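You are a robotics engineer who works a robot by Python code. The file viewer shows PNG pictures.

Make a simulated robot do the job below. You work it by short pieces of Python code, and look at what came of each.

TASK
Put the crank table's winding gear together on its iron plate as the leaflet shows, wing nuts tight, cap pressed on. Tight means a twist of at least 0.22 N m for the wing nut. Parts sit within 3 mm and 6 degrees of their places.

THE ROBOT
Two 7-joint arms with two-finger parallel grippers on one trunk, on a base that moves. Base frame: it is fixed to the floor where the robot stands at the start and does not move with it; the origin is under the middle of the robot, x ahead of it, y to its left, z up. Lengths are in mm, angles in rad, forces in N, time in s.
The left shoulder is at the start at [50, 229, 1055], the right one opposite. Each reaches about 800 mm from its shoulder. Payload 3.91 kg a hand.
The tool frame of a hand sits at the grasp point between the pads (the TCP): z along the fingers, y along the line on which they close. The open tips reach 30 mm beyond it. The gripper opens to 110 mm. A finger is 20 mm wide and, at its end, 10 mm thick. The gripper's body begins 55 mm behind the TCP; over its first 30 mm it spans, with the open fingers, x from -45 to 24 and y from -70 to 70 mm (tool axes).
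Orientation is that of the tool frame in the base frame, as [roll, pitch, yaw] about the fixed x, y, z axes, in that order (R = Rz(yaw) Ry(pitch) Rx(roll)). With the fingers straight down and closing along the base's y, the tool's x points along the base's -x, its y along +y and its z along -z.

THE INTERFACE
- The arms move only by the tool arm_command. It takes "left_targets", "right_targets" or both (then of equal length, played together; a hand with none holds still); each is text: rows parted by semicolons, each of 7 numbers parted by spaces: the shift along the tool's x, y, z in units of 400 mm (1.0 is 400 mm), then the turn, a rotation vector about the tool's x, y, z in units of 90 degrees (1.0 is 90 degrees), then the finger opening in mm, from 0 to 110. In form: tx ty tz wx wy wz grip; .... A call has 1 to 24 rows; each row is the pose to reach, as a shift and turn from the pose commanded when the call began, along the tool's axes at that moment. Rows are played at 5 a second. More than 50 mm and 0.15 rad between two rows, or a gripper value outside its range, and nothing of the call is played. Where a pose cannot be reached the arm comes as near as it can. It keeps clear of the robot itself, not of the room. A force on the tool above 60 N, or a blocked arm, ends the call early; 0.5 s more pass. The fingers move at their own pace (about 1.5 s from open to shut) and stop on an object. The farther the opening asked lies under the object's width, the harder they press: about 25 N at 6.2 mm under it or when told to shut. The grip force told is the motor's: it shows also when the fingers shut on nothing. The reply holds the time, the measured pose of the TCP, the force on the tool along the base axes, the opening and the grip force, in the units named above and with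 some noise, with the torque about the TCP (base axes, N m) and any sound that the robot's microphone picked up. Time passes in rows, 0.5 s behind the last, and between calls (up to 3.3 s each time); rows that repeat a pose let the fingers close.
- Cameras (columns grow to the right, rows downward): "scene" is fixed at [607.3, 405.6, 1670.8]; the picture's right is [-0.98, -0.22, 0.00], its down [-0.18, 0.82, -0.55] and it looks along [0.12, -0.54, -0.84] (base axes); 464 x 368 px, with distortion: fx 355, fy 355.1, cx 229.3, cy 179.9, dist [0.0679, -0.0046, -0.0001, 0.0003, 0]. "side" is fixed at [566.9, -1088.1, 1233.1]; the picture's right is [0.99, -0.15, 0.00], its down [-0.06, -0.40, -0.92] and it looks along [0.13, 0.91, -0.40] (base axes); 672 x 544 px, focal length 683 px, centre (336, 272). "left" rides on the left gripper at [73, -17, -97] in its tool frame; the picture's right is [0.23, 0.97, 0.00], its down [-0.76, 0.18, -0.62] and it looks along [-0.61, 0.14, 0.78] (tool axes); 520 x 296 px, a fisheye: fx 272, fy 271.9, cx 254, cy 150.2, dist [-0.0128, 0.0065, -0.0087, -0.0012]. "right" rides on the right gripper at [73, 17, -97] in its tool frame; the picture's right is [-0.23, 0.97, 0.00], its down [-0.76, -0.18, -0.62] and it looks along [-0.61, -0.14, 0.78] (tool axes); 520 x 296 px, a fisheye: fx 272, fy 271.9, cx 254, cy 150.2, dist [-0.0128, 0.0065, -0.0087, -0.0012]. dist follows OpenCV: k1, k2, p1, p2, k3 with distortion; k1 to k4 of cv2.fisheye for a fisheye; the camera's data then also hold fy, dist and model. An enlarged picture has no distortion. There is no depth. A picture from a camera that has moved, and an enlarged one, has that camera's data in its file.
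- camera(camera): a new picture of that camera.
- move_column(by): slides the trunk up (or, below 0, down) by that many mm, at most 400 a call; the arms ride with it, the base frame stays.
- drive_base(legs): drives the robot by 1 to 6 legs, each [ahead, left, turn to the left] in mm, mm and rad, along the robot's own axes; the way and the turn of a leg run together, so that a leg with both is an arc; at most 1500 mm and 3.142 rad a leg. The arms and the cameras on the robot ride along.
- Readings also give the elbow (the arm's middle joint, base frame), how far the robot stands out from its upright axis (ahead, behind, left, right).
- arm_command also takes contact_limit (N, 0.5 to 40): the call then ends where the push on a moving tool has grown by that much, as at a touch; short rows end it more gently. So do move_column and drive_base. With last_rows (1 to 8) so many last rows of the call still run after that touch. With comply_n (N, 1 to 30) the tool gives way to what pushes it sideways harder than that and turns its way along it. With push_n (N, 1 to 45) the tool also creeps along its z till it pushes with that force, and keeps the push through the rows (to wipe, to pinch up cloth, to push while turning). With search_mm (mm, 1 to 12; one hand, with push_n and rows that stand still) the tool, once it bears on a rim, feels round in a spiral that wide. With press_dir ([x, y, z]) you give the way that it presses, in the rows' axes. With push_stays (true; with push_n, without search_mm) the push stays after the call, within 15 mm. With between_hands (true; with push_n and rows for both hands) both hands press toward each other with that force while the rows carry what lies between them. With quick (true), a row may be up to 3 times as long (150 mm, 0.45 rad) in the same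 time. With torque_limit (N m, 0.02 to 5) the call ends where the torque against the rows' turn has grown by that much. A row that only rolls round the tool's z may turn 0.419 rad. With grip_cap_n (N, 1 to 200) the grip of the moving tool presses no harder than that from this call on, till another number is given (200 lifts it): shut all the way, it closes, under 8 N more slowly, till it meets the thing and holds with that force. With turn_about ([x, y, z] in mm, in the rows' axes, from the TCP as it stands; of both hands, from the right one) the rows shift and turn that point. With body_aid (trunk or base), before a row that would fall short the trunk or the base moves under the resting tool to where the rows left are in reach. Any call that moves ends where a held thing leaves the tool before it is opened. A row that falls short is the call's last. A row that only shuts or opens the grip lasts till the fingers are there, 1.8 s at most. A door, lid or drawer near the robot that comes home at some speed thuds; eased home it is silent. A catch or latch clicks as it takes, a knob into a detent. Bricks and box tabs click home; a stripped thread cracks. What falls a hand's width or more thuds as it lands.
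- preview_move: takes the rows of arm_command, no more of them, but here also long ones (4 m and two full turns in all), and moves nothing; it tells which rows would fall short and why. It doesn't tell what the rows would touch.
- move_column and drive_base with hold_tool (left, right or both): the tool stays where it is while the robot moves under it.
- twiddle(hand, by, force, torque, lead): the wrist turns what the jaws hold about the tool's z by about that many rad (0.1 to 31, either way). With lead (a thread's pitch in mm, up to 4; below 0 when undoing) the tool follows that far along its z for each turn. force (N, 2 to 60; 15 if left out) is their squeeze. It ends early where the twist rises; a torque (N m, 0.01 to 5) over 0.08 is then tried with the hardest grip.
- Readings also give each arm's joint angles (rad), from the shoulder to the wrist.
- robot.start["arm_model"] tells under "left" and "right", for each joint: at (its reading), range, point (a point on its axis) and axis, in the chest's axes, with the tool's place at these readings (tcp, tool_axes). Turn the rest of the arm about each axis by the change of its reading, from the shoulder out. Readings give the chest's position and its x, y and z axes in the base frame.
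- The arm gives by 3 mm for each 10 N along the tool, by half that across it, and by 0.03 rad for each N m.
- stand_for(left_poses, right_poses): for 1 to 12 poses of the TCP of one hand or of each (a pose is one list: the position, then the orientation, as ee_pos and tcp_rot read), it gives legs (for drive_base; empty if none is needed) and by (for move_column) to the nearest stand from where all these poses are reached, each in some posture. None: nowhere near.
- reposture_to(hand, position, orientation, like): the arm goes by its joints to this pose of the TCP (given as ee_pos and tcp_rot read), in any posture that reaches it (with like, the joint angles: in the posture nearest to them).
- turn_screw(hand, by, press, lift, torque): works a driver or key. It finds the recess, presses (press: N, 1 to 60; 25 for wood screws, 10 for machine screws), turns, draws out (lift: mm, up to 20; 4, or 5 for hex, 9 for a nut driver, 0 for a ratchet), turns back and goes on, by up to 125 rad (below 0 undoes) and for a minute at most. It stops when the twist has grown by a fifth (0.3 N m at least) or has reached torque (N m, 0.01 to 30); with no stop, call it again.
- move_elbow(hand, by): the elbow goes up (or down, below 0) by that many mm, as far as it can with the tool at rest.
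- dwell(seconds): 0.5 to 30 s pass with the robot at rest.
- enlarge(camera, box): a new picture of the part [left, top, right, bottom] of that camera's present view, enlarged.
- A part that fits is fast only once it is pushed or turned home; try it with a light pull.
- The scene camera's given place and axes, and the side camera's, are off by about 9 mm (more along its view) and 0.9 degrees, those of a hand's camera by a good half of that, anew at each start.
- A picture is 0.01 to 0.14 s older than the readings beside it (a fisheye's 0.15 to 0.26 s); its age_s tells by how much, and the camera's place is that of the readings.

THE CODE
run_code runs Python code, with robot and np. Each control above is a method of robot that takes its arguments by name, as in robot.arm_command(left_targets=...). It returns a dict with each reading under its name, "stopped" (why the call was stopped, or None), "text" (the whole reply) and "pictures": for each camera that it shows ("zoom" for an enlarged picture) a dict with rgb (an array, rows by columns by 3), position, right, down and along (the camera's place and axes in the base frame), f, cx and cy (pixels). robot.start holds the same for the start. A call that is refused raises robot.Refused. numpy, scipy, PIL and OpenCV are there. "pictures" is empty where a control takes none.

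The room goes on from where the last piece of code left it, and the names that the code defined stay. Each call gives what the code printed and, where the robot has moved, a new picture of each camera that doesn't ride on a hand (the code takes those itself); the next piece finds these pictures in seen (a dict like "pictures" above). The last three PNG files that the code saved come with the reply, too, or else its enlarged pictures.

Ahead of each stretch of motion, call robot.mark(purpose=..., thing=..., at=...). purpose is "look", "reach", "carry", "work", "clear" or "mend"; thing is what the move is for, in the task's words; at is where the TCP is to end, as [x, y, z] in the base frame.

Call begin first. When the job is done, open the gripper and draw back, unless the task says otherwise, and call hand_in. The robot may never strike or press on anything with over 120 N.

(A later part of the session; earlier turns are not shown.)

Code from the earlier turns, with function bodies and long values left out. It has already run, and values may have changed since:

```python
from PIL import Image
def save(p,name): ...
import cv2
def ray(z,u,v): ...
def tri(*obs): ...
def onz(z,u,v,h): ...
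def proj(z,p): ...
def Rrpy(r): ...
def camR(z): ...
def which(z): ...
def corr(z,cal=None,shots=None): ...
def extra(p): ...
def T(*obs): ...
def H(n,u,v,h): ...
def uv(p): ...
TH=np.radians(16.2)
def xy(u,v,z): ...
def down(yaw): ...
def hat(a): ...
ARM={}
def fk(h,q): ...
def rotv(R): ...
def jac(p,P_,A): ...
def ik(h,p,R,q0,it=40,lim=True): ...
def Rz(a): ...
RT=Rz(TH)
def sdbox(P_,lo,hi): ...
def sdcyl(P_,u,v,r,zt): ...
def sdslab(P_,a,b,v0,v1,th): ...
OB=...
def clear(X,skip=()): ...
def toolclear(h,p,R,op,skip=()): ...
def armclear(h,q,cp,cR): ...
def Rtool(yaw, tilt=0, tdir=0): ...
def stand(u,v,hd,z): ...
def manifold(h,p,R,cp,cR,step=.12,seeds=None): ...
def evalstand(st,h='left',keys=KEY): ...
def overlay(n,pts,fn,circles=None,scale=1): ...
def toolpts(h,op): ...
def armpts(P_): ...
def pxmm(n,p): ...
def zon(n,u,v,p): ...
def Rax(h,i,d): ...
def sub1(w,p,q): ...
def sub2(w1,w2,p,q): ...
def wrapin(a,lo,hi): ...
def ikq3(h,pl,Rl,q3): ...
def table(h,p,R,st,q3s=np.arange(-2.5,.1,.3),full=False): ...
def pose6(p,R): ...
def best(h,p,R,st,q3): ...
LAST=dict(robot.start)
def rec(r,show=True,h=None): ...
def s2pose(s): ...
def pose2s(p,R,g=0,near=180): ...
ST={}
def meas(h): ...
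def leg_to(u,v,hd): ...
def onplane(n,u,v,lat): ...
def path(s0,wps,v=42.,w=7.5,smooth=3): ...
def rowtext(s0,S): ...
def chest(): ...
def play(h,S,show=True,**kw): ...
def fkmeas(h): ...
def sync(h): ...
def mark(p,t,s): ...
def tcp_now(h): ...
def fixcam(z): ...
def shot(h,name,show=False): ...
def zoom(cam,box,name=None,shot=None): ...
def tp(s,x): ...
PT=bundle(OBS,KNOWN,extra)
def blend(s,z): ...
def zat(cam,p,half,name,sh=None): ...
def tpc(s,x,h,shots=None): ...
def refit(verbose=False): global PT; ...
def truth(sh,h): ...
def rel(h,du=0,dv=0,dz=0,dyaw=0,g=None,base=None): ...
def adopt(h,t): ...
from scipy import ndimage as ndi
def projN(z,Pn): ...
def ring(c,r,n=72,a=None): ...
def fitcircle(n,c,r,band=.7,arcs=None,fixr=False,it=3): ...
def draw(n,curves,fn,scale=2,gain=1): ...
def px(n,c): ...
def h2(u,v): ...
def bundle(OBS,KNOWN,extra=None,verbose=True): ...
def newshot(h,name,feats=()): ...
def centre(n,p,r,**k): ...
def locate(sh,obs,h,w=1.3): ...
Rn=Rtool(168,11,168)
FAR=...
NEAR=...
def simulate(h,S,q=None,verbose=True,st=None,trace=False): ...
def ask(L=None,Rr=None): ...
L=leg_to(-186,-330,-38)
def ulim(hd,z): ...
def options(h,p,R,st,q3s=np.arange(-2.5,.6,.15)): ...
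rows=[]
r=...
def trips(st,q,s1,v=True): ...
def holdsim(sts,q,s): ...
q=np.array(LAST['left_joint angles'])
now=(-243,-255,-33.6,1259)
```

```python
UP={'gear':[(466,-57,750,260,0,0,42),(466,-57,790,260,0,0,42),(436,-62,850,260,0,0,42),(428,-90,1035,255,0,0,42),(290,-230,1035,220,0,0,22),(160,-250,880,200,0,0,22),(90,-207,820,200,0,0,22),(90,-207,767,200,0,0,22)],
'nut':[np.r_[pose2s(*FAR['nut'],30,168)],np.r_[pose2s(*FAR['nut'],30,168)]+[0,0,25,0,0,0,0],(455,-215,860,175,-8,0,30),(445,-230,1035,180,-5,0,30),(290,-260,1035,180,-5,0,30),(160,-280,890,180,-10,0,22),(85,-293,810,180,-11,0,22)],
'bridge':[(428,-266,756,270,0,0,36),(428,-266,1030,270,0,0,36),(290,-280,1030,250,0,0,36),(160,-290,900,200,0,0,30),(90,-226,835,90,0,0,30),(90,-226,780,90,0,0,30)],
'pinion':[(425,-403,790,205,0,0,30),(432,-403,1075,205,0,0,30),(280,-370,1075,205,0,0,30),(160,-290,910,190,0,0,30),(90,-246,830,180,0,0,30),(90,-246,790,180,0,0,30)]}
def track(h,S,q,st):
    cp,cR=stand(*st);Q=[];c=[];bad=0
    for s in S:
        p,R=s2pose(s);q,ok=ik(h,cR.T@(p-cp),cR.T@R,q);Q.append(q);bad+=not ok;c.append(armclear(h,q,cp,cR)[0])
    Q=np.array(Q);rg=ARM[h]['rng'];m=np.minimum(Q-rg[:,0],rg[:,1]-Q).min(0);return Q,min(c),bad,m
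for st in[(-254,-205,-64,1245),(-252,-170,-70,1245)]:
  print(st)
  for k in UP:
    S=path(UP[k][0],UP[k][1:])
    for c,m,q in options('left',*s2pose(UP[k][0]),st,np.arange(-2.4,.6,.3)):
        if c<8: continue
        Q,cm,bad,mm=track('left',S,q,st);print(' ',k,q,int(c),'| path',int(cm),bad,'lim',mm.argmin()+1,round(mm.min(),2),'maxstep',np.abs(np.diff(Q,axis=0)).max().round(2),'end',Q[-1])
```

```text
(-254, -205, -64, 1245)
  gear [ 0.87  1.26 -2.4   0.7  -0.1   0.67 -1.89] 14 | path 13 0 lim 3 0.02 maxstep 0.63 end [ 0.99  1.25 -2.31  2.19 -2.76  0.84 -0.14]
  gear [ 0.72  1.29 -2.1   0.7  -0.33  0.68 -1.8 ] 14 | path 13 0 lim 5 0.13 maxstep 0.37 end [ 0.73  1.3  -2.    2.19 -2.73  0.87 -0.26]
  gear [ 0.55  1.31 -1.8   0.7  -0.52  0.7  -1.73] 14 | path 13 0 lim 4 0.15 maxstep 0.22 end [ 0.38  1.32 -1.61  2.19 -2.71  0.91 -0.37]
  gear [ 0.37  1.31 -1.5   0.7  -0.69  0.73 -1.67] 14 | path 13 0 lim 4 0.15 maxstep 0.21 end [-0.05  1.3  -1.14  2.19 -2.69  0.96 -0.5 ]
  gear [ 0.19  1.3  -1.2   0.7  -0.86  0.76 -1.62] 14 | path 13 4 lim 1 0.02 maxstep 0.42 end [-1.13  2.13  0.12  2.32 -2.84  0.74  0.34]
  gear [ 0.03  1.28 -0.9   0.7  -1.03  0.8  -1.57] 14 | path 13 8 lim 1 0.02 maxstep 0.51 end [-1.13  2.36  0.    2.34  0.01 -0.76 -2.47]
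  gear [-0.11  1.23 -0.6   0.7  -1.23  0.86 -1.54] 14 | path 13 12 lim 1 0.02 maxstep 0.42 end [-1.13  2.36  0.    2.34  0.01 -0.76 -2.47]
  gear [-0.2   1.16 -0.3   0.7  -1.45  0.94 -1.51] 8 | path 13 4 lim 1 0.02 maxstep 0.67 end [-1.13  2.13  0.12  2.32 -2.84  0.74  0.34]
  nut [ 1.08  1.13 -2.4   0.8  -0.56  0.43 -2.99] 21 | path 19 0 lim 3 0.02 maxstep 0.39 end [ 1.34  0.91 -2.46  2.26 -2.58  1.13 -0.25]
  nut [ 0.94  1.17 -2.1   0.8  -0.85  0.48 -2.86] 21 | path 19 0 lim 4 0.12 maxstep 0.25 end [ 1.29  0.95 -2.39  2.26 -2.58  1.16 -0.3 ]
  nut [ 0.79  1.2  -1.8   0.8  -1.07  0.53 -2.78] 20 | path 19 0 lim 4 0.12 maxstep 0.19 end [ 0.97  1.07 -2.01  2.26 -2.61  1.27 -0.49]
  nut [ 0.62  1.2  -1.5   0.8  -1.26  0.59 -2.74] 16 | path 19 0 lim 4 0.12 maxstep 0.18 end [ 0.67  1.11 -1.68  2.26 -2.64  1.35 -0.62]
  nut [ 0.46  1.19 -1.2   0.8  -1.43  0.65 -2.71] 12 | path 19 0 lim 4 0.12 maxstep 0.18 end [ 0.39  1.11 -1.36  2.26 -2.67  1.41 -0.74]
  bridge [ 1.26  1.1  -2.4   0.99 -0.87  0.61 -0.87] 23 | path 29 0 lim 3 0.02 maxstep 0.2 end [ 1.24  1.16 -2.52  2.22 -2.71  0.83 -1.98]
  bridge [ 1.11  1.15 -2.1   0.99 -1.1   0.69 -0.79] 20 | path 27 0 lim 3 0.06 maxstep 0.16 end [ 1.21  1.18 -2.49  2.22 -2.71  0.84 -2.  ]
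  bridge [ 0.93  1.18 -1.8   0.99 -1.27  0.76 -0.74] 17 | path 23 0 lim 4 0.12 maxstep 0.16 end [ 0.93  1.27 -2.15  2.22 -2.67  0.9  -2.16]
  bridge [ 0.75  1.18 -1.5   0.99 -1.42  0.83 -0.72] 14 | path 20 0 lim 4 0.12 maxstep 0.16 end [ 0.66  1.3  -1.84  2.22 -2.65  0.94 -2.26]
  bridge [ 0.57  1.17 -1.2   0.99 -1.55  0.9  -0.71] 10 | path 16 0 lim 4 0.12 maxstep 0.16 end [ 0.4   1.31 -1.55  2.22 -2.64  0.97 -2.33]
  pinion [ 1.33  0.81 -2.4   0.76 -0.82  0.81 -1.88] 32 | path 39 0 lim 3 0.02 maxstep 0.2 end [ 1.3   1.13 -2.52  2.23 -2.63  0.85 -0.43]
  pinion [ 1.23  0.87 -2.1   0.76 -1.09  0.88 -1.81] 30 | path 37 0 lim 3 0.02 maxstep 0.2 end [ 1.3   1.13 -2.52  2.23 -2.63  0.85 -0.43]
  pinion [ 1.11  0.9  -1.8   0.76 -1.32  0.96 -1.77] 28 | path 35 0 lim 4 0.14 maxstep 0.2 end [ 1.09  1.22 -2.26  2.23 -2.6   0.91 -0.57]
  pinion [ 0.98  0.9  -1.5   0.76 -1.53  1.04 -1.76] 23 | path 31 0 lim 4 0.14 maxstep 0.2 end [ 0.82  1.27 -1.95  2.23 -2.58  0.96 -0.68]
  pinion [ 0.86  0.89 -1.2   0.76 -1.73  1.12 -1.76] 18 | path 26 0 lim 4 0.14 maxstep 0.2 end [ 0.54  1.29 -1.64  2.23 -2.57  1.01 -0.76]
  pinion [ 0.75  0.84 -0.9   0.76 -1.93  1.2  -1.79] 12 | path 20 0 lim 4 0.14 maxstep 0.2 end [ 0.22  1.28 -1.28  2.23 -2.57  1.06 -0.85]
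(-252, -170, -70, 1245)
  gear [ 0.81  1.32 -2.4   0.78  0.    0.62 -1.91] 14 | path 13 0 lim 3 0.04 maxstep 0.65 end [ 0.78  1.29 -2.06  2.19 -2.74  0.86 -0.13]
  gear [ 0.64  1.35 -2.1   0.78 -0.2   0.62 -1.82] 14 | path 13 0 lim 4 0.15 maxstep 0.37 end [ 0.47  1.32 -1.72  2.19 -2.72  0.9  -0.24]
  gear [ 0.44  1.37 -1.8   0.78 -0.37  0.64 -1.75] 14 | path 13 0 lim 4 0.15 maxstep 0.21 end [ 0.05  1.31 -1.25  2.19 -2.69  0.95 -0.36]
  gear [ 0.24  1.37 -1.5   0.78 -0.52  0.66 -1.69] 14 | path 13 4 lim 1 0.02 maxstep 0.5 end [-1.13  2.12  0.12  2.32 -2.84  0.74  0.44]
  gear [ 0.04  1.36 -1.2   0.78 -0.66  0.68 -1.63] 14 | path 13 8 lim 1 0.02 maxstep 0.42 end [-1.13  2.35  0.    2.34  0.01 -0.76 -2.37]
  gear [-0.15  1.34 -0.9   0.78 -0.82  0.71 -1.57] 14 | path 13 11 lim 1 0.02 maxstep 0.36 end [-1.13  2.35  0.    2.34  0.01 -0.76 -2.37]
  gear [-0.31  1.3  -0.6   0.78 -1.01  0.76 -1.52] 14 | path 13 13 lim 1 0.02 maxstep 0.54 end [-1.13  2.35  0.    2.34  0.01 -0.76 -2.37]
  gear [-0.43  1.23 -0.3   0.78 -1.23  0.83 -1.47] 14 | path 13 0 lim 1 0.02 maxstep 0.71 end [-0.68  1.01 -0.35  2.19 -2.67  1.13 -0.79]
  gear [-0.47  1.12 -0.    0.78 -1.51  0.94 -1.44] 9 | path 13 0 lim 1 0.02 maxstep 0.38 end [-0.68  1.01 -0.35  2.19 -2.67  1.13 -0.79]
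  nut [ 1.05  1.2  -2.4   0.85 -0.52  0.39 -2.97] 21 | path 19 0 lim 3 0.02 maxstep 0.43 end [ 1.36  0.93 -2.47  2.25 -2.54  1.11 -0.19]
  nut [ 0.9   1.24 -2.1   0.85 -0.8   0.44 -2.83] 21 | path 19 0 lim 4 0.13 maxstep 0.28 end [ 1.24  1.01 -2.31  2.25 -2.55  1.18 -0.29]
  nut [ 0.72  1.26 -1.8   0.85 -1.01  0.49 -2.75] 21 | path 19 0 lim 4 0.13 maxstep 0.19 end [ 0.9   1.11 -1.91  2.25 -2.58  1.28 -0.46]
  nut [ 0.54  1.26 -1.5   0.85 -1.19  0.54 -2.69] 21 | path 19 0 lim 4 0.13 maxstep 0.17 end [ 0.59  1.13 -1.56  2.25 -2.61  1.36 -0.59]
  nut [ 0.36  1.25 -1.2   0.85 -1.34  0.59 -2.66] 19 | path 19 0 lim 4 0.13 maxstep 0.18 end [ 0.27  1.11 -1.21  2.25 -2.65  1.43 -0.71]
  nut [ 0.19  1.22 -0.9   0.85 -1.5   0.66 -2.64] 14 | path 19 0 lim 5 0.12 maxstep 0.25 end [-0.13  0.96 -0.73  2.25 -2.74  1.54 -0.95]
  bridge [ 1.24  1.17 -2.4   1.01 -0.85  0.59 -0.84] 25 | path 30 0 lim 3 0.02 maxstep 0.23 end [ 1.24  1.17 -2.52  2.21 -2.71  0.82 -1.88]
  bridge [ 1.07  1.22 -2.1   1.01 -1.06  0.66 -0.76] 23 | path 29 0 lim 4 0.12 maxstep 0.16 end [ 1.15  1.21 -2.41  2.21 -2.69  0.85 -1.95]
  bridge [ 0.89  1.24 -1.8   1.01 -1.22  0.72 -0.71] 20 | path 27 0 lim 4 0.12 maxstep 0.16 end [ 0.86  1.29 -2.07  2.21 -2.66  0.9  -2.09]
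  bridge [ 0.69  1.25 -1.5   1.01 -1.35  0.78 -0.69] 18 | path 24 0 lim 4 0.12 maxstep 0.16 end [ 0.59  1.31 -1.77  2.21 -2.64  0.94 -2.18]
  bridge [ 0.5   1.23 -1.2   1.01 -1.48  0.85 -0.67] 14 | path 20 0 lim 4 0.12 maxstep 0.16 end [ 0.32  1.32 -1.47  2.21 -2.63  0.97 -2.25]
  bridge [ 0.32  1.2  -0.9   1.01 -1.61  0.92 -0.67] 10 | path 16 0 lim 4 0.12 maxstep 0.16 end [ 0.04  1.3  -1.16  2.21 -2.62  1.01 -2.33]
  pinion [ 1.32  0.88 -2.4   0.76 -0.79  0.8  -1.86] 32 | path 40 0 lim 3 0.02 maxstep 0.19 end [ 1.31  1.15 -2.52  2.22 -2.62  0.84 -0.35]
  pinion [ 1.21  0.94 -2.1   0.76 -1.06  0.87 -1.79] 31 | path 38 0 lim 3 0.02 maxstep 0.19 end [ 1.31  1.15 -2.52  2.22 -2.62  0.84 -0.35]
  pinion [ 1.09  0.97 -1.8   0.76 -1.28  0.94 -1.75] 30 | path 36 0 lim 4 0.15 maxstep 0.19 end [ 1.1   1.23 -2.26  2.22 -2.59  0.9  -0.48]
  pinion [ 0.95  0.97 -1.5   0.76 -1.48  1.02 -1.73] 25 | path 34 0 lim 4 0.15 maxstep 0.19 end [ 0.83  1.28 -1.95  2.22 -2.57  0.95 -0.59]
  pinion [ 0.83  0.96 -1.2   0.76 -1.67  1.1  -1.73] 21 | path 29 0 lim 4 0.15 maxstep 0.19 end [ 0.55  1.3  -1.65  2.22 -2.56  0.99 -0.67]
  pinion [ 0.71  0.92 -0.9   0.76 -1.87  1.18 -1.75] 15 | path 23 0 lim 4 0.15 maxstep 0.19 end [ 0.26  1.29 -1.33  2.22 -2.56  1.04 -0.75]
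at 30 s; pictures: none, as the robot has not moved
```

```python
st=(-256,-190,-67,1259);q=np.array(LAST['left_joint angles'])
cp,cR=stand(*st);p,R,_,_=fk('left',q);s1=pose2s(cR@p+cp,cR@R,42,220);print(s1)
for wps in([(428,-90,1035,255,0,0,42)],[(400,-380,1035,220,0,0,42),(430,-90,1020,255,0,0,42)],[(425,-300,1030,230,0,0,42),(430,-200,960,250,0,0,42),(432,-90,930,258,0,0,42)]):
    S=path(s1,wps+[(436,-62,850,260,0,0,42),(466,-57,795,260,0,0,42),(466,-57,750,260,0,0,42)])
    print('--');simulate('left',S,q,st=st,trace=True)
```

```text
[ 215.23 -416.77 1070.31  193.47    0.19    0.04   42.  ]
--
0 [ 220.83 -408.16 1069.38  195.1     0.19    0.04   42.  ] [ 1.55  1.34 -1.55  2.01 -1.57  1.58 -1.03] 208 wall 116 leaf
1 [ 236.56 -384.   1066.77  199.64    0.17    0.04   42.  ] [ 1.54  1.43 -1.55  2.04 -1.57  1.57 -1.02] 212 wall 100 leaf
2 [ 258.53 -350.26 1063.13  206.      0.15    0.03   42.  ] [ 1.54  1.55 -1.56  2.05 -1.58  1.55 -1.02] 221 wall 79 leaf
3 [ 280.57 -316.41 1059.47  212.37    0.13    0.03   42.  ] [ 1.53  1.66 -1.56  2.05 -1.58  1.54 -1.02] 227 leaf 62 leaf
4 [ 302.61 -282.56 1055.81  218.74    0.11    0.03   42.  ] [ 1.52  1.77 -1.57  2.03 -1.58  1.52 -1.03] 225 leaf 49 leaf
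5 [ 324.66 -248.71 1052.15  225.12    0.09    0.02   42.  ] [ 1.51  1.86 -1.58  1.99 -1.58  1.5  -1.05] 219 leaf 44 leaf
6 [ 346.7  -214.86 1048.49  231.49    0.07    0.02   42.  ] [ 1.51  1.93 -1.6   1.93 -1.58  1.49 -1.07] 188 wall 41 leaf
7 [ 368.74 -181.01 1044.83  237.86    0.05    0.01   42.  ] [ 1.51  1.99 -1.61  1.86 -1.57  1.47 -1.09] 154 wall 38 leaf
8 [ 390.78 -147.15 1041.18  244.24    0.03    0.01   42.  ] [ 1.51  2.03 -1.63  1.77 -1.56  1.46 -1.11] 124 wall 43 leaf
9 [ 412.08 -114.32 1036.19  250.42    0.01    0.     42.  ] [ 1.51  2.05 -1.65  1.66 -1.55  1.44 -1.13] 99 wall 54 leaf
10 [ 425.74  -91.94 1017.5   254.61    0.      0.     42.  ] [ 1.51  2.05 -1.71  1.58 -1.54  1.38 -1.15] 85 wall 58 leaf
11 [430.27 -82.05 982.45 256.42   0.     0.    42.  ] [ 1.52  2.03 -1.83  1.53 -1.53  1.27 -1.15] 81 wall 52 sill
12 [432.01 -75.98 942.38 257.5    0.     0.    42.  ] [ 1.54  1.99 -1.97  1.47 -1.51  1.15 -1.16] 79 wall 37 sill
13 [433.74 -69.92 902.31 258.59   0.     0.    42.  ] [ 1.57  1.94 -2.14  1.39 -1.46  1.02 -1.18] 77 wall 28 sill
14 [437.94 -64.25 862.88 259.52   0.     0.    42.  ] [ 1.63  1.85 -2.35  1.28 -1.34  0.88 -1.23] 66 sill 24 sill
15 [449.83 -59.9  825.45 259.96   0.     0.    42.  ] [ 1.46  1.62 -2.55  1.1  -0.85  0.67 -1.46] 36 sill 20 sill
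16 [462.05 -57.66 788.22 260.     0.     0.    42.  ] [ 1.08  1.38 -2.54  0.87 -0.2   0.62 -1.83] 17 sill 25 sill
17 [466.   -57.   760.31 260.     0.     0.    42.  ] [ 0.82  1.25 -2.45  0.69  0.06  0.67 -1.95] 14 sill 25 orange
18 [466. -57. 750. 260.   0.   0.  42.] [ 0.74  1.21 -2.42  0.62  0.12  0.69 -1.97] 15 sill 18 orange
rows 19 arm (14, 'sill', 17) tool (18, 'orange', 18) unreached [] 
  q end [ 0.74  1.21 -2.42  0.62  0.12  0.69 -1.97] 
  min [ 0.74  1.21 -2.55  0.62 -1.58  0.62 -1.97] max [ 1.63  2.05 -1.55  2.05  0.12  1.58 -1.02]
--
0 [ 225.08 -414.81 1068.43  194.89    0.18    0.04   42.  ] [ 1.55  1.32 -1.55  1.98 -1.57  1.57 -1.05] 207 wall 112 leaf
1 [ 252.73 -409.31 1063.15  198.86    0.15    0.03   42.  ] [ 1.54  1.35 -1.55  1.92 -1.58  1.56 -1.08] 208 wall 85 leaf
2 [ 291.5  -401.59 1055.74  204.42    0.11    0.03   42.  ] [ 1.53  1.38 -1.56  1.81 -1.59  1.54 -1.11] 209 wall 54 leaf
3 [ 330.42 -393.85 1048.3   210.01    0.07    0.02   42.  ] [ 1.51  1.39 -1.57  1.69 -1.59  1.52 -1.15] 210 wall 40 leaf
4 [ 368.6  -385.42 1040.97  215.58    0.03    0.01   42.  ] [ 1.5   1.39 -1.58  1.56 -1.58  1.5  -1.18] 210 wall 35 leaf
5 [ 394.73 -365.77 1035.51  220.9     0.01    0.     42.  ] [ 1.49  1.42 -1.58  1.49 -1.58  1.48 -1.18] 199 wall 44 leaf
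6 [ 405.03 -331.38 1032.49  225.87    0.      0.     42.  ] [ 1.48  1.51 -1.59  1.52 -1.57  1.46 -1.16] 189 wall 49 leaf
7 [ 409.18 -291.28 1030.41  230.71    0.      0.     42.  ] [ 1.47  1.61 -1.6   1.57 -1.57  1.45 -1.13] 179 wall 51 leaf
8 [ 413.33 -251.17 1028.34  235.55    0.      0.     42.  ] [ 1.46  1.72 -1.61  1.6  -1.56  1.43 -1.12] 154 wall 53 leaf
9 [ 417.48 -211.06 1026.26  240.39    0.      0.     42.  ] [ 1.45  1.81 -1.62  1.62 -1.55  1.41 -1.11] 125 wall 55 leaf
10 [ 421.63 -170.96 1024.19  245.23    0.      0.     42.  ] [ 1.45  1.9  -1.64  1.62 -1.54  1.39 -1.12] 102 wall 57 leaf
11 [ 425.77 -130.88 1022.07  250.07    0.      0.     42.  ] [ 1.45  1.98 -1.65  1.6  -1.53  1.37 -1.13] 87 wall 60 leaf
12 [ 429.2   -99.59 1010.09  253.94    0.      0.     42.  ] [ 1.44  2.02 -1.7   1.56 -1.51  1.33 -1.15] 82 wall 58 sill
13 [431.37 -83.66 980.82 256.14   0.     0.    42.  ] [ 1.45  2.02 -1.8   1.52 -1.5   1.23 -1.16] 80 wall 51 sill
14 [432.78 -77.01 941.11 257.32   0.     0.    42.  ] [ 1.47  1.98 -1.94  1.46 -1.47  1.11 -1.17] 78 wall 35 sill
15 [434.19 -70.45 901.3  258.49   0.     0.    42.  ] [ 1.49  1.91 -2.11  1.38 -1.41  0.98 -1.19] 77 wall 27 sill
16 [438.23 -64.39 862.15 259.49   0.     0.    42.  ] [ 1.54  1.82 -2.31  1.27 -1.28  0.84 -1.25] 65 sill 24 sill
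17 [450.04 -59.87 824.94 259.96   0.     0.    42.  ] [ 1.45  1.62 -2.55  1.1  -0.84  0.66 -1.47] 36 sill 20 sill
18 [462.12 -57.65 787.89 260.     0.     0.    42.  ] [ 1.07  1.38 -2.54  0.87 -0.19  0.62 -1.83] 17 sill 25 sill
19 [466.   -57.   760.23 260.     0.     0.    42.  ] [ 0.82  1.25 -2.45  0.69  0.06  0.67 -1.95] 14 sill 25 orange
20 [466. -57. 750. 260.   0.   0.  42.] [ 0.74  1.21 -2.42  0.62  0.12  0.69 -1.97] 15 sill 18 orange
rows 21 arm (14, 'sill', 19) tool (18, 'orange', 20) unreached [] 
  q end [ 0.74  1.21 -2.42  0.62  0.12  0.69 -1.97] 
  min [ 0.74  1.21 -2.55  0.62 -1.59  0.62 -1.97] max [ 1.55  2.02 -1.55  1.98  0.12  1.57 -1.05]
--
0 [ 223.8  -411.99 1068.66  194.97    0.18    0.04   42.  ] [ 1.55  1.33 -1.55  1.99 -1.57  1.57 -1.05] 207 wall 113 leaf
1 [ 247.83 -398.62 1064.05  199.15    0.16    0.04   42.  ] [ 1.54  1.39 -1.55  1.96 -1.58  1.56 -1.06] 210 wall 90 leaf
2 [ 281.94 -379.63 1057.49  205.09    0.13    0.03   42.  ] [ 1.53  1.45 -1.56  1.9  -1.58  1.54 -1.08] 213 wall 60 leaf
3 [ 316.24 -360.54 1050.9   211.06    0.1     0.02   42.  ] [ 1.52  1.5  -1.57  1.83 -1.59  1.52 -1.11] 217 wall 43 leaf
4 [ 350.55 -341.44 1044.31  217.04    0.07    0.02   42.  ] [ 1.5   1.54 -1.58  1.74 -1.58  1.5  -1.13] 212 leaf 36 leaf
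5 [ 384.85 -322.35 1037.72  223.01    0.04    0.01   42.  ] [ 1.49  1.56 -1.59  1.63 -1.58  1.47 -1.15] 201 wall 39 leaf
6 [ 412.67 -300.58 1027.91  229.09    0.01    0.     42.  ] [ 1.48  1.58 -1.61  1.54 -1.57  1.44 -1.16] 180 wall 53 leaf
7 [ 425.79 -272.74 1010.8   235.41    0.      0.     42.  ] [ 1.45  1.63 -1.64  1.51 -1.55  1.38 -1.13] 161 wall 59 leaf
8 [ 427.98 -240.39  988.27  241.92    0.      0.     42.  ] [ 1.41  1.69 -1.69  1.52 -1.54  1.29 -1.07] 136 wall 57 sill
9 [ 429.45 -206.82  967.56  247.81    0.      0.     42.  ] [ 1.37  1.75 -1.74  1.52 -1.51  1.21 -1.03] 113 wall 53 sill
10 [ 430.51 -170.64  952.37  252.02    0.      0.     42.  ] [ 1.35  1.81 -1.79  1.51 -1.49  1.14 -1.03] 93 wall 43 sill
11 [ 431.23 -132.4   941.56  254.92    0.      0.     42.  ] [ 1.33  1.86 -1.84  1.5  -1.45  1.08 -1.07] 81 wall 36 sill
12 [432.19 -99.73 924.96 257.29   0.     0.    42.  ] [ 1.33  1.89 -1.92  1.45 -1.41  1.01 -1.12] 79 wall 27 sill
13 [433.69 -78.49 896.1  258.82   0.     0.    42.  ] [ 1.33  1.86 -2.04  1.38 -1.33  0.91 -1.18] 77 wall 25 sill
14 [438.49 -66.81 859.31 259.62   0.     0.    42.  ] [ 1.36  1.77 -2.22  1.27 -1.18  0.78 -1.27] 62 sill 24 sill
15 [450.61 -59.9  823.35 259.98   0.     0.    42.  ] [ 1.39  1.6  -2.51  1.09 -0.8   0.65 -1.49] 35 sill 20 sill
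16 [462.36 -57.61 786.88 260.     0.     0.    42.  ] [ 1.06  1.38 -2.54  0.86 -0.18  0.62 -1.84] 17 sill 25 sill
17 [466.   -57.   759.96 260.     0.     0.    42.  ] [ 0.82  1.25 -2.45  0.69  0.06  0.67 -1.95] 14 sill 25 orange
18 [466. -57. 750. 260.   0.   0.  42.] [ 0.74  1.21 -2.42  0.62  0.12  0.69 -1.97] 15 sill 18 orange
rows 19 arm (14, 'sill', 17) tool (18, 'orange', 18) unreached [] 
  q end [ 0.74  1.21 -2.42  0.62  0.12  0.69 -1.97] 
  min [ 0.74  1.21 -2.54  0.62 -1.59  0.62 -1.97] max [ 1.55  1.89 -1.55  1.99  0.12  1.57 -1.03]
at 30 s; pictures: none, as the robot has not moved
```

```python
GD=[(466,-57,750,260,0,0,42),(466,-57,795,260,0,0,42),(436,-62,850,260,0,0,42),(428,-85,1060,255,0,0,42)]
S=path(GD[0],GD[1:])
for c,m,q0 in options('left',*s2pose(GD[0]),st,np.array([-2.1,-1.8,-1.5])):
    Q,cm,bad,mm=track('left',S,q0,st);print(int(c),cm,bad);print(Q[::2]);print(Q[-1],uv(cR@fk('left',Q[-1])[2][3]+cp))
    pts=np.array([uv(cR@fk('left',q*(1-t)+Q[-1]*t)[0]+cp) for t in np.linspace(0,1,7)]);print(pts)
```

```text
14 13.929614520658255 0
[[ 0.66  1.3  -2.12  0.69 -0.2   0.67 -1.84]
 [ 1.07  1.6  -2.2   1.09 -0.79  0.65 -1.49]
 [ 1.16  1.87 -1.94  1.38 -1.24  0.86 -1.23]
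 [ 1.15  2.01 -1.68  1.52 -1.35  1.1  -1.19]
 [ 1.14  2.08 -1.47  1.58 -1.36  1.3  -1.18]]
[ 1.14  2.09 -1.44  1.58 -1.36  1.33 -1.19] [ 183.22   75.6  1318.59]
[[ 215.23 -416.77 1070.31]
 [ 258.1  -382.46 1053.47]
 [ 299.94 -338.93 1040.09]
 [ 339.35 -286.35 1032.08]
 [ 374.84 -225.46 1031.44]
 [ 404.88 -157.66 1040.15]
 [ 428.    -85.   1060.  ]]
14 13.936076106469187 0
[[ 0.49  1.31 -1.81  0.69 -0.4   0.69 -1.77]
 [ 0.7   1.6  -1.85  1.09 -0.76  0.64 -1.51]
 [ 0.76  1.84 -1.69  1.38 -1.06  0.76 -1.29]
 [ 0.77  2.01 -1.5   1.52 -1.14  0.94 -1.25]
 [ 0.77  2.11 -1.34  1.58 -1.14  1.11 -1.25]]
[ 0.77  2.13 -1.32  1.58 -1.14  1.14 -1.25] [ 187.55   51.05 1368.68]
[[ 215.23 -416.77 1070.31]
 [ 248.53 -377.99 1040.18]
 [ 283.59 -330.72 1017.58]
 [ 320.03 -275.49 1005.22]
 [ 357.03 -213.87 1006.21]
 [ 393.47 -148.85 1023.63]
 [ 428.    -85.   1060.  ]]
14 13.941727213018105 0
[[ 0.3   1.32 -1.51  0.69 -0.58  0.71 -1.7 ]
 [ 0.37  1.59 -1.54  1.09 -0.73  0.63 -1.52]
 [ 0.4   1.84 -1.46  1.38 -0.88  0.67 -1.38]
 [ 0.41  2.03 -1.35  1.52 -0.91  0.81 -1.36]
 [ 0.43  2.17 -1.25  1.58 -0.89  0.94 -1.37]]
[ 0.43  2.18 -1.23  1.58 -0.89  0.97 -1.37] [ 193.42   13.83 1410.04]
[[ 215.23 -416.77 1070.31]
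 [ 238.75 -371.41 1027.96]
 [ 266.67 -318.41  998.36]
 [ 300.13 -259.15  983.86]
 [ 339.05 -196.43  987.53]
 [ 382.31 -135.62 1012.44]
 [ 428.    -85.   1060.  ]]
at 30 s; pictures: none, as the robot has not moved
```

```python
def legs_via(sts):
    x,y,a=LAST['robot x, y, heading'];a=np.arctan2(LAST['chest axes'][0][1],LAST['chest axes'][0][0]);pos=np.array([x,y]);L=[]
    for u,v,hd in sts:
        t=TH+np.radians(hd)-a;d=Rz(-a)[:2,:2]@(xy(u,v,0)[:2]-pos)
        V=np.array([[np.sin(t),-(1-np.cos(t))],[1-np.cos(t),np.sin(t)]])/t if abs(t)>1e-4 else np.eye(2)
        L.append([float(k) for k in np.linalg.solve(V,d)]+[float(t)]);pos=xy(u,v,0)[:2];a+=t
    return L
L=legs_via([(-272,-225,-50),(-258,-190,-68)]);print(L)
mark('reach','gear',(466,-57,750))
r=rec(robot.drive_base(legs=L));print(uv(r['chest position']),np.degrees(np.arctan2(r['chest axes'][0][1],r['chest axes'][0][0])-TH),r['text'].splitlines()[-1])
sync('left');sync('right')
```

```text
[[-43.1376611540515, 4.9711344886800575, -0.2859746011031127], [-22.8843144139006, 30.150510962747404, -0.31415926535897953]]
stopped: None clock 32.5
left [ 210.88 -417.93 1069.9   192.94    0.2    -0.11   41.4 ] F [-0.79 -0.92  0.2 ] M [-0.04  0.01 -0.03] grip 0.1 q [ 1.55  1.31 -1.54  2.   -1.57  1.58 -1.04] elbow [ 283.57 -126.85 1259.  ] chest z 1259.8
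right [-401.54 -646.23 1195.3   112.49    0.03    0.01  110.1 ] F [-0.22 -0.04 -0.1 ] M [-0.01 -0.01 -0.03] grip 0.1 q [ 1.45  1.18 -0.98  2.05 -1.38  2.01 -2.24] elbow [-657.22 -556.02 1255.2 ] chest z 1259.8
[-256.99 -189.21 1259.8 ] -67.48023835177732 stops so far: 2
at 33 s; pictures: scene, side
```

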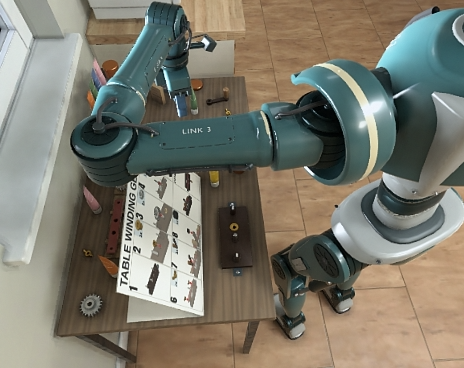

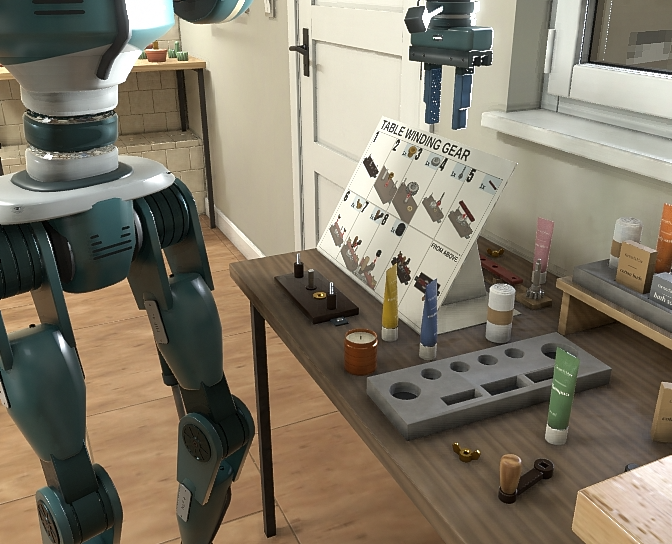

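```python
S=path(ST['left'],[(428,-88,1035,256,0,0,42)]);q=simulate('left',S)
r=play('left',S)
cp,cR=chest()
st=(-257,-189,-67.5,r['chest position'][2])
for c,m,q0 in options('left',*s2pose(GD[0]),st,np.array([-2.1,-1.8,-1.5])):
    Q,cm,bad,mm=track('left',path(GD[0],GD[1:3]+[ST['left']]),q0,st);print(Q[-1],uv(cR@fk('left',Q[-1])[2][3]+cp))
```

```text
rows 12 arm (83, 'wall', 11) tool (38, 'leaf', 7) unreached [] 
  q end [ 1.51  2.07 -1.66  1.57 -1.54  1.43 -1.14] 
  min [ 1.51  1.34 -1.66  1.57 -1.58  1.43 -1.14] max [ 1.55  2.07 -1.55  2.06 -1.54  1.58 -1.01]
stopped: None clock 35.2
left [ 427.14  -90.04 1033.9   256.02   -0.05    0.19   41.4 ] F [ 0.04 -0.22  0.  ] M [-0.02  0.02  0.02] grip 0.0 q [ 1.47  2.07 -1.63  1.58 -1.52  1.42 -1.14] elbow [ 181.99   80.52 1266.4 ] chest z 1255.3
[ 1.1   2.08 -1.49  1.57 -1.34  1.24 -1.17] [ 187.33   69.49 1317.56]
[ 0.73  2.1  -1.35  1.57 -1.12  1.06 -1.24] [ 193.85   43.17 1363.48]
[ 0.39  2.15 -1.26  1.57 -0.87  0.9  -1.36] [ 201.18    6.1  1400.5 ]
at 35 s; pictures: scene, side
```

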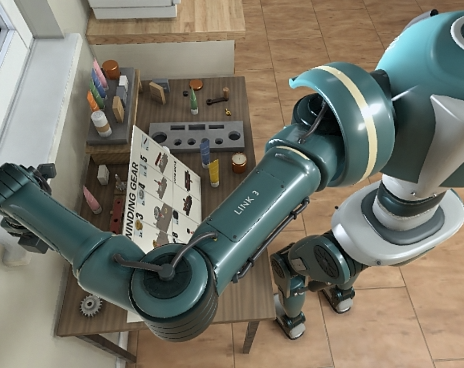

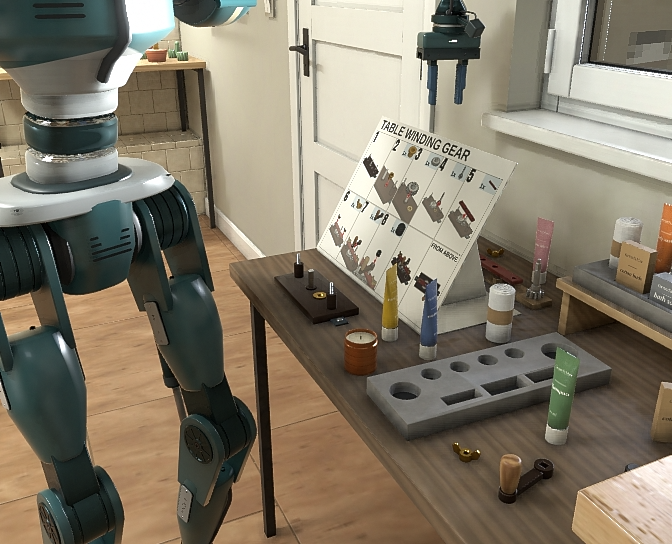

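```python
r=rec(robot.move_elbow(hand='left',by=90),h='left');print(r['text'].splitlines()[-1])
shot('left','L6',True)
zat('left',xy(455,-70,730),45,'L6a','L6')
draw('L6a',[ring(xy(466,-57.3,732),11),ring(xy(466,-57.3,720),27),[xy(431.6,-146.6,833),xy(410.5,-117.4,833),xy(520,-86,978)]],'a.png',gain=1.4)
print(proj(corr('L6'),xy(519,-86,978))*2,proj(corr('L6'),xy(333.5,-9.5,973.5))*2)
```

```text
stopped: None clock 36.9
left [ 427.37  -90.32 1033.9   255.85   -0.07    0.08   41.4 ] F [-0.16  0.15 -0.4 ] M [ 0.   -0.02  0.02] grip 0.1 q [ 0.78  2.09 -1.37  1.58 -1.16  1.08 -1.22] elbow [ 192.81   48.22 1357.1 ] chest z 1256.8
stops so far: 2
cam-derived minus reading [-0.98  1.13  1.62]
[241.05 203.94] [726.69 352.08]
at 37 s; pictures: scene, side, L6.png, a.png
```

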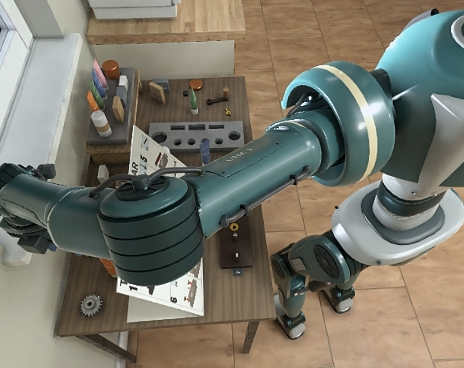

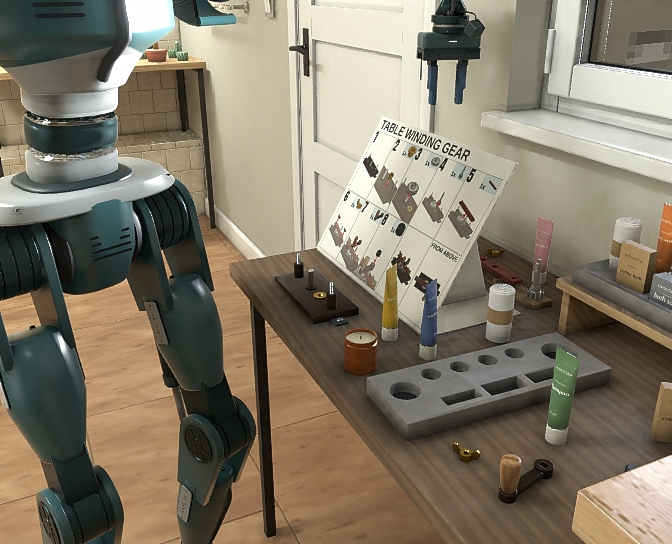

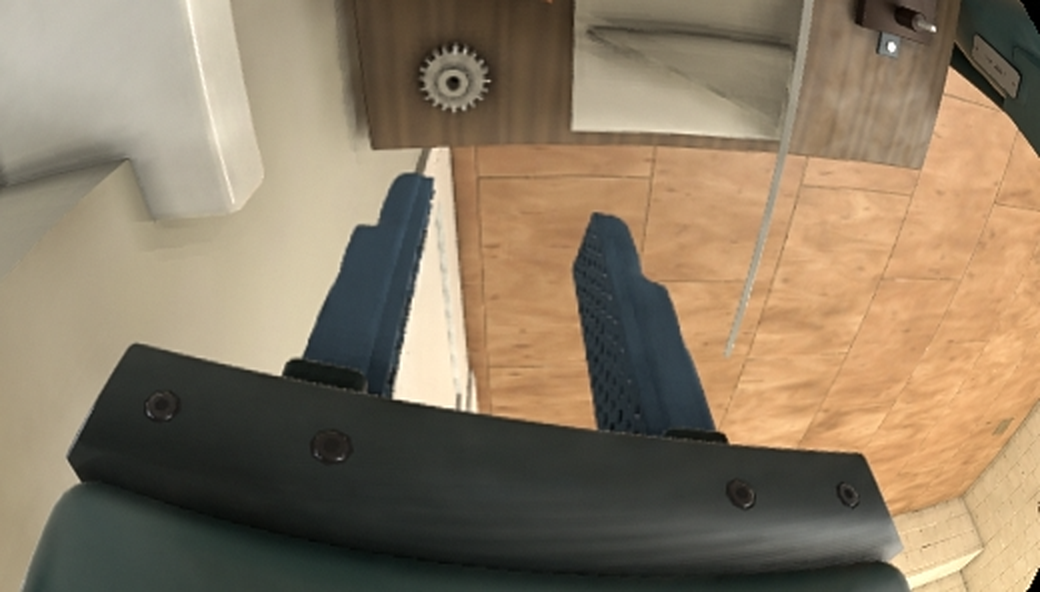

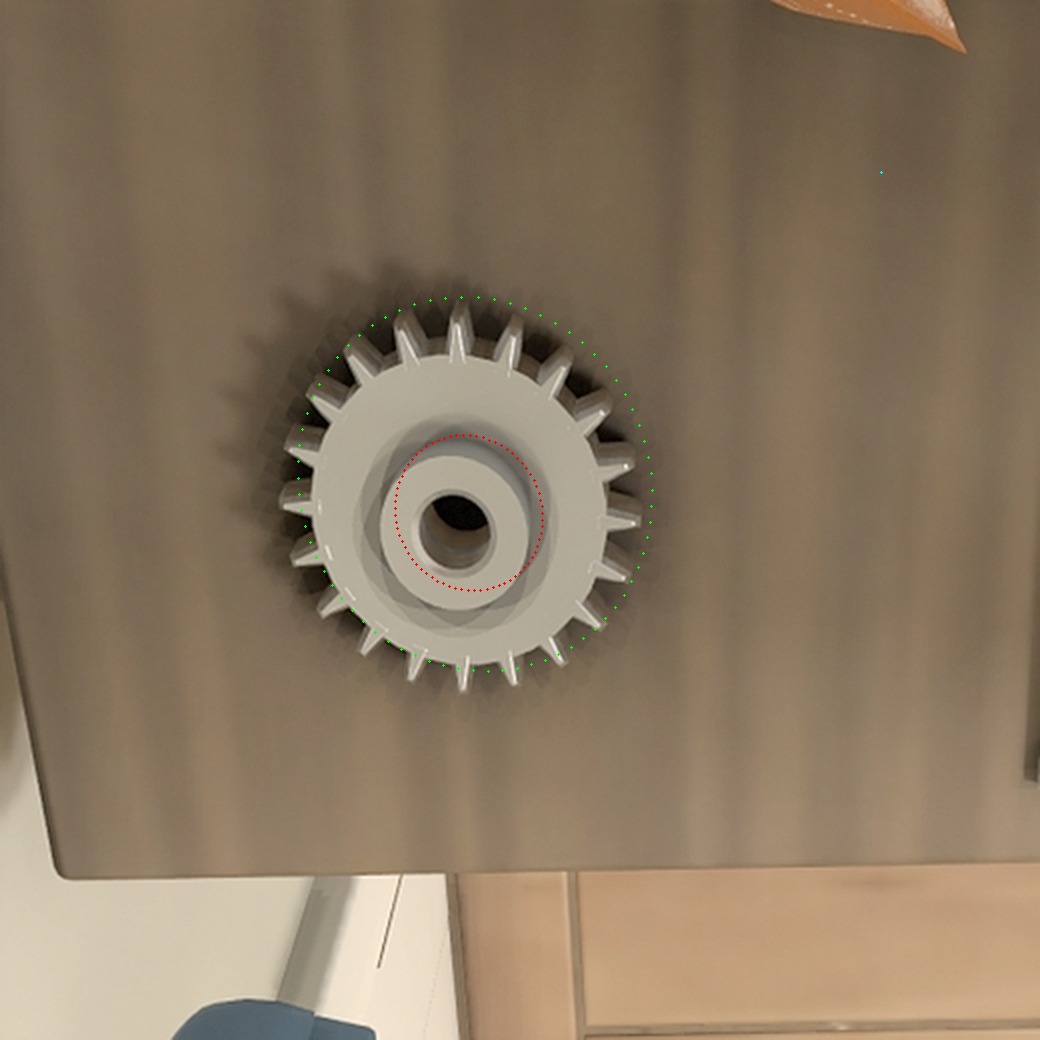

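```python
print('orange corner',uv(H('L6a',*h2(966,53),833)))
c,rr,e=fitcircle('L6a',H('L6a',*h2(455,531),731),11,band=.8);print('hub',uv(c),rr,e)
c1,r1,e=fitcircle('L6a',H('L6a',*h2(459,510),719),22,band=.8);print('root',uv(c1),r1,e)
c6,r6,e=fitcircle('gear6',H('gear6',203.5,174.5,731),11,band=.8);print(uv(c6),r6,e)
g,e=T(('L6a',)+px('L6a',c),('gear6',)+px('gear6',c6));print('hub top',uv(g),e)
def rectify(n,c,half=30,res=10,gain=1.3):
    z=corr(n);k=int(2*half*res);a=(np.arange(k)+.5)/res-half;U,V=np.meshgrid(a,-a)
    Pn=np.array(c)+np.c_[U.ravel(),V.ravel(),0*U.ravel()]@RT.T;p=projN(z,Pn).reshape(k,k,2).astype('float32')
    im=cv2.remap(np.asarray(z['rgb']).astype('uint8'),p[...,0],p[...,1],cv2.INTER_CUBIC);return (255*(im/255.)**(1/gain)).astype('uint8')
def sheet(ims,fn,cross=True):
    out=[]
    for im in ims:
        im=im.copy();k=im.shape[0]//2
        if cross: im[k,::6]=(255,0,0);im[::6,k]=(255,0,0)
        out.append(im)
    Image.fromarray(np.hstack(out)).save(fn)
pt=PT['pinion top'];print(uv(pt))
sheet([rectify(n,[pt[0],pt[1],pt[2]-57.7],20,12,1.8) for n in('pinion6','R1pin')],'a.png')
sheet([rectify(n,[pt[0],pt[1],pt[2]-7.2],10,24,1.6) for n in('pinion6','R1pin','pinion_side6')],'b.png')
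sheet([rectify('L6a',c1,32,10)],'c.png')
```

```text
orange corner [ 402.29 -127.93  833.  ]
hub [468.65 -54.34 731.  ] 11.037236302291568 0.048448870255992246
root [468.91 -53.8  719.  ] 22.712487478110543 0.09336010044822858
[466.11 -55.75 731.  ] 10.953872663263994 0.046614340149573996
hub top [467.3  -55.13 731.48] [1.4, 1.4]
[ 425.85 -402.6   790.44]
at 37 s; pictures: a.png, b.png, c.png
```

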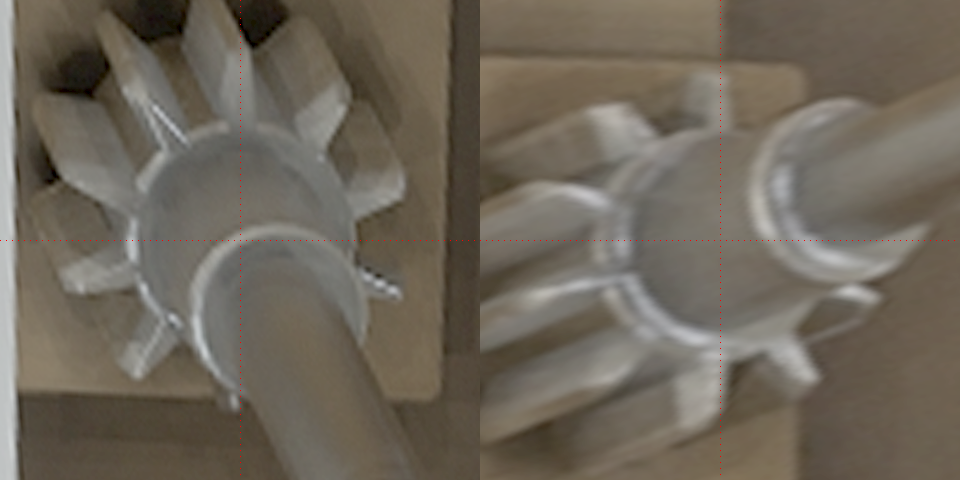

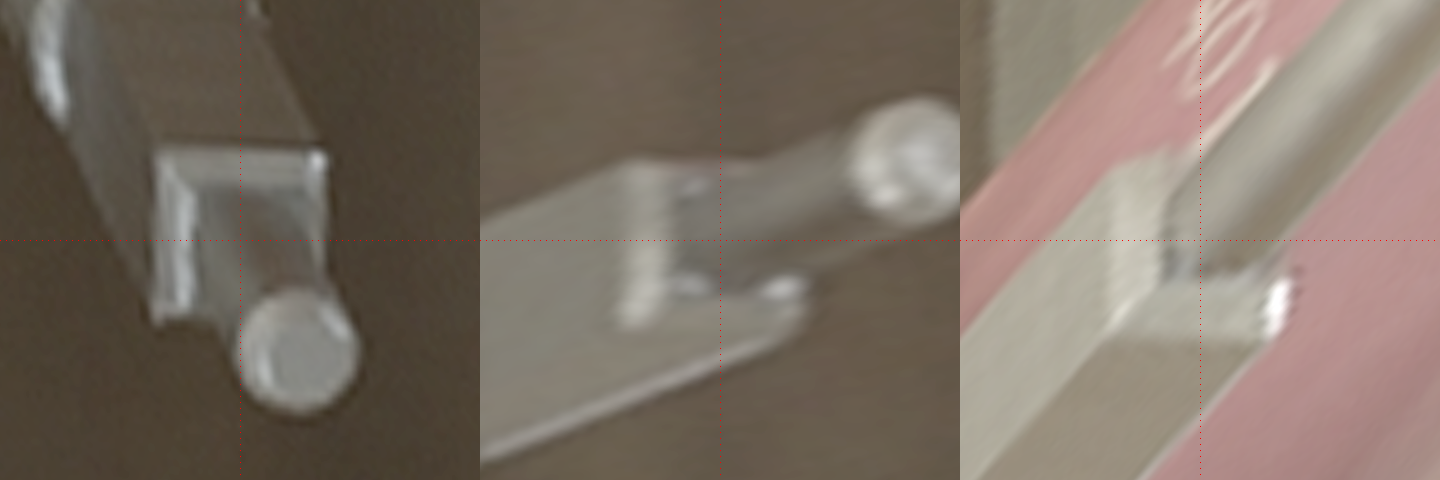

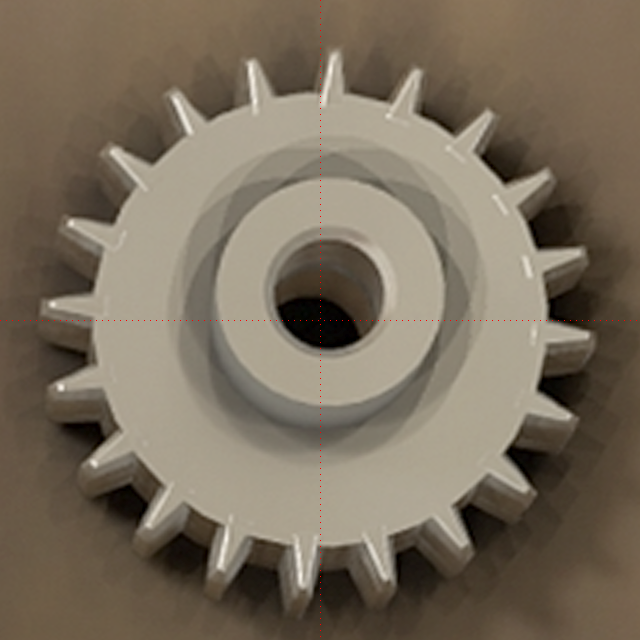

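```python
OB['orange']=lambda P_:np.minimum(sdcyl(P_,417.5,-136.5,14,800),np.minimum(np.minimum(sdcyl(P_,408,-131.5,8,834),sdcyl(P_,426,-143,8,834)),sdcyl(P_,417,-137,9,834)))
def settle(S,n=1): return np.vstack([S]+[S[-1]]*n)
sync('left')
S=settle(path(ST['left'],[(434,-60,850,260,0,0,42),((467.5,-54.5,790,260,0,0,42),25)],v=36));simulate('left',S)
r=play('left',S)
shot('left','L7');zat('left',xy(467.5,-54.5,725),55,'L7a','L7')
c,rr,e=fitcircle('L7a',xy(468,-54.5,731.5),11,band=2.5,it=5);print('hub',uv(c),rr,e,truth('L7','left'))
draw('L7a',[ring(c,rr)],'a.png',scale=1.5)
```

```text
rows 11 arm (14, 'sill', 9) tool (21, 'sill', 6) unreached [] 
  q end [ 0.72  1.42 -2.05  0.82 -0.4   0.67 -1.75] 
  min [ 0.72  1.42 -2.05  0.82 -1.16  0.64 -1.75] max [ 0.83  2.08 -1.4   1.57 -0.4   1.06 -1.22]
stopped: None clock 39.2
left [469.64 -53.45 789.3  260.15   0.23  -0.21  41.4 ] F [ 0.28  0.23 -0.1 ] M [-0.02 -0.05 -0.02] grip 0.1 q [ 0.66  1.42 -1.96  0.81 -0.44  0.69 -1.73] elbow [ 267.45  -60.83 1200.8 ] chest z 1256.9
cam-derived minus reading [ 0.11 -0.03  1.45]
hub [468.87 -54.08 731.5 ] 10.895759553560831 0.030779299853307795 [468.84 -53.45 790.46 260.17   0.28  -0.23  42.  ]
at 39 s; pictures: scene, side, a.png
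```

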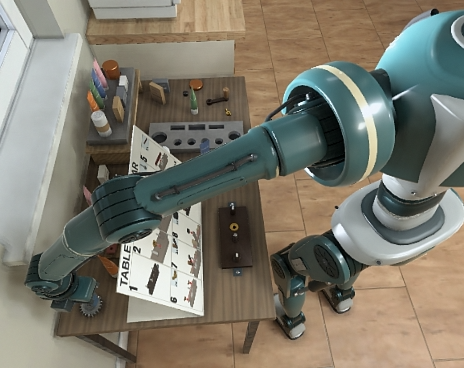

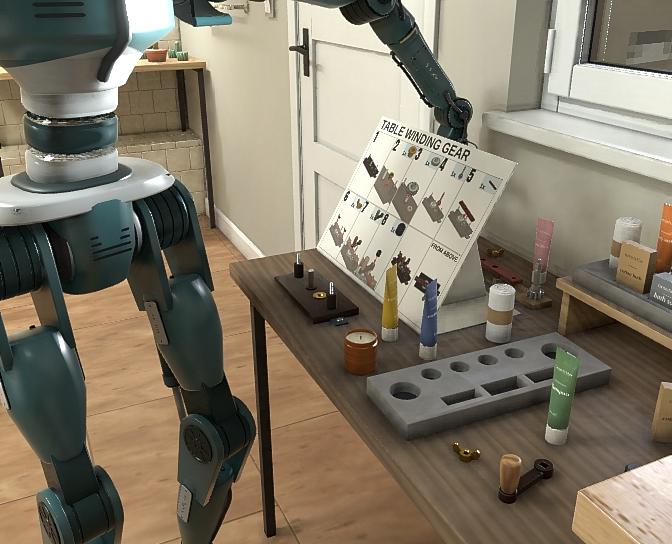

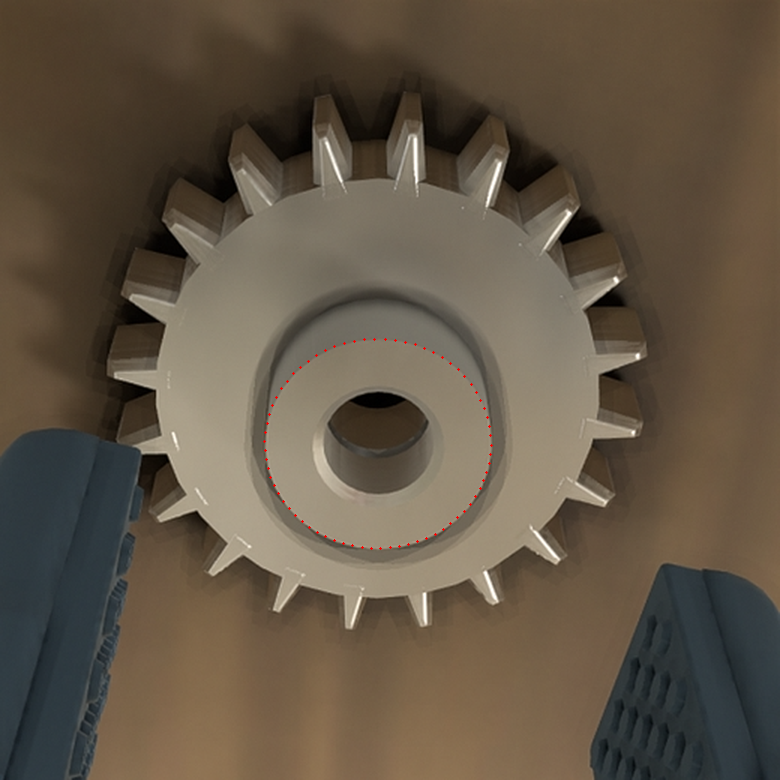

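```python
c1,r1,e=fitcircle('L7a',xy(468.9,-54,720),22.6,band=1.2,it=4);print('root',uv(c1),r1,e)
def toothphase(n,c,r,N):
    z=corr(n);a=np.radians(np.arange(0,360,.25));p=projN(z,ring(c,r,a=a));im=np.asarray(z['rgb'],float).mean(2);ok=(p>=0).all(1)&(p[:,0]<im.shape[1])&(p[:,1]<im.shape[0])
    v=ndi.map_coordinates(im,[p[:,1],p[:,0]],order=1,mode='nearest');v=(v-ndi.uniform_filter1d(v,int(1440/N),mode='wrap'))*ok
    return np.degrees(np.angle((v*np.exp(1j*N*a)).sum()))/N%(360/N)
print('phase',[toothphase('L7a',c1,r,20) for r in(24,25,26)])
t=truth('L7','left');d=uv(c)-t[:3]
g=rel('left',d[0],d[1]+.4,752.0-t[2],g=38)
mark('reach','gear',g)
r=play('left',np.vstack([path(ST['left'],[(g,13)],smooth=2),rel('left',g=0,base=g)]),contact_limit=10);print(r['left_opening'])
```

```text
root [468.91 -53.35 720.  ] 22.498678887757595 0.05156321574991433
phase [np.float64(14.444802444555222), np.float64(14.439322925823195), np.float64(14.48731647453975)]
stopped: None clock 41.9
left [467.15 -53.04 752.7  260.26   0.14  -0.08  22.  ] F [-1.73 -0.23  2.7 ] M [-0.   -0.08 -0.02] grip 25.0 q [ 0.49  1.27 -1.91  0.6  -0.26  0.72 -1.84] elbow [ 260.36  -78.77 1156.1 ] chest z 1256.9
22.0
at 42 s; pictures: scene, side
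```

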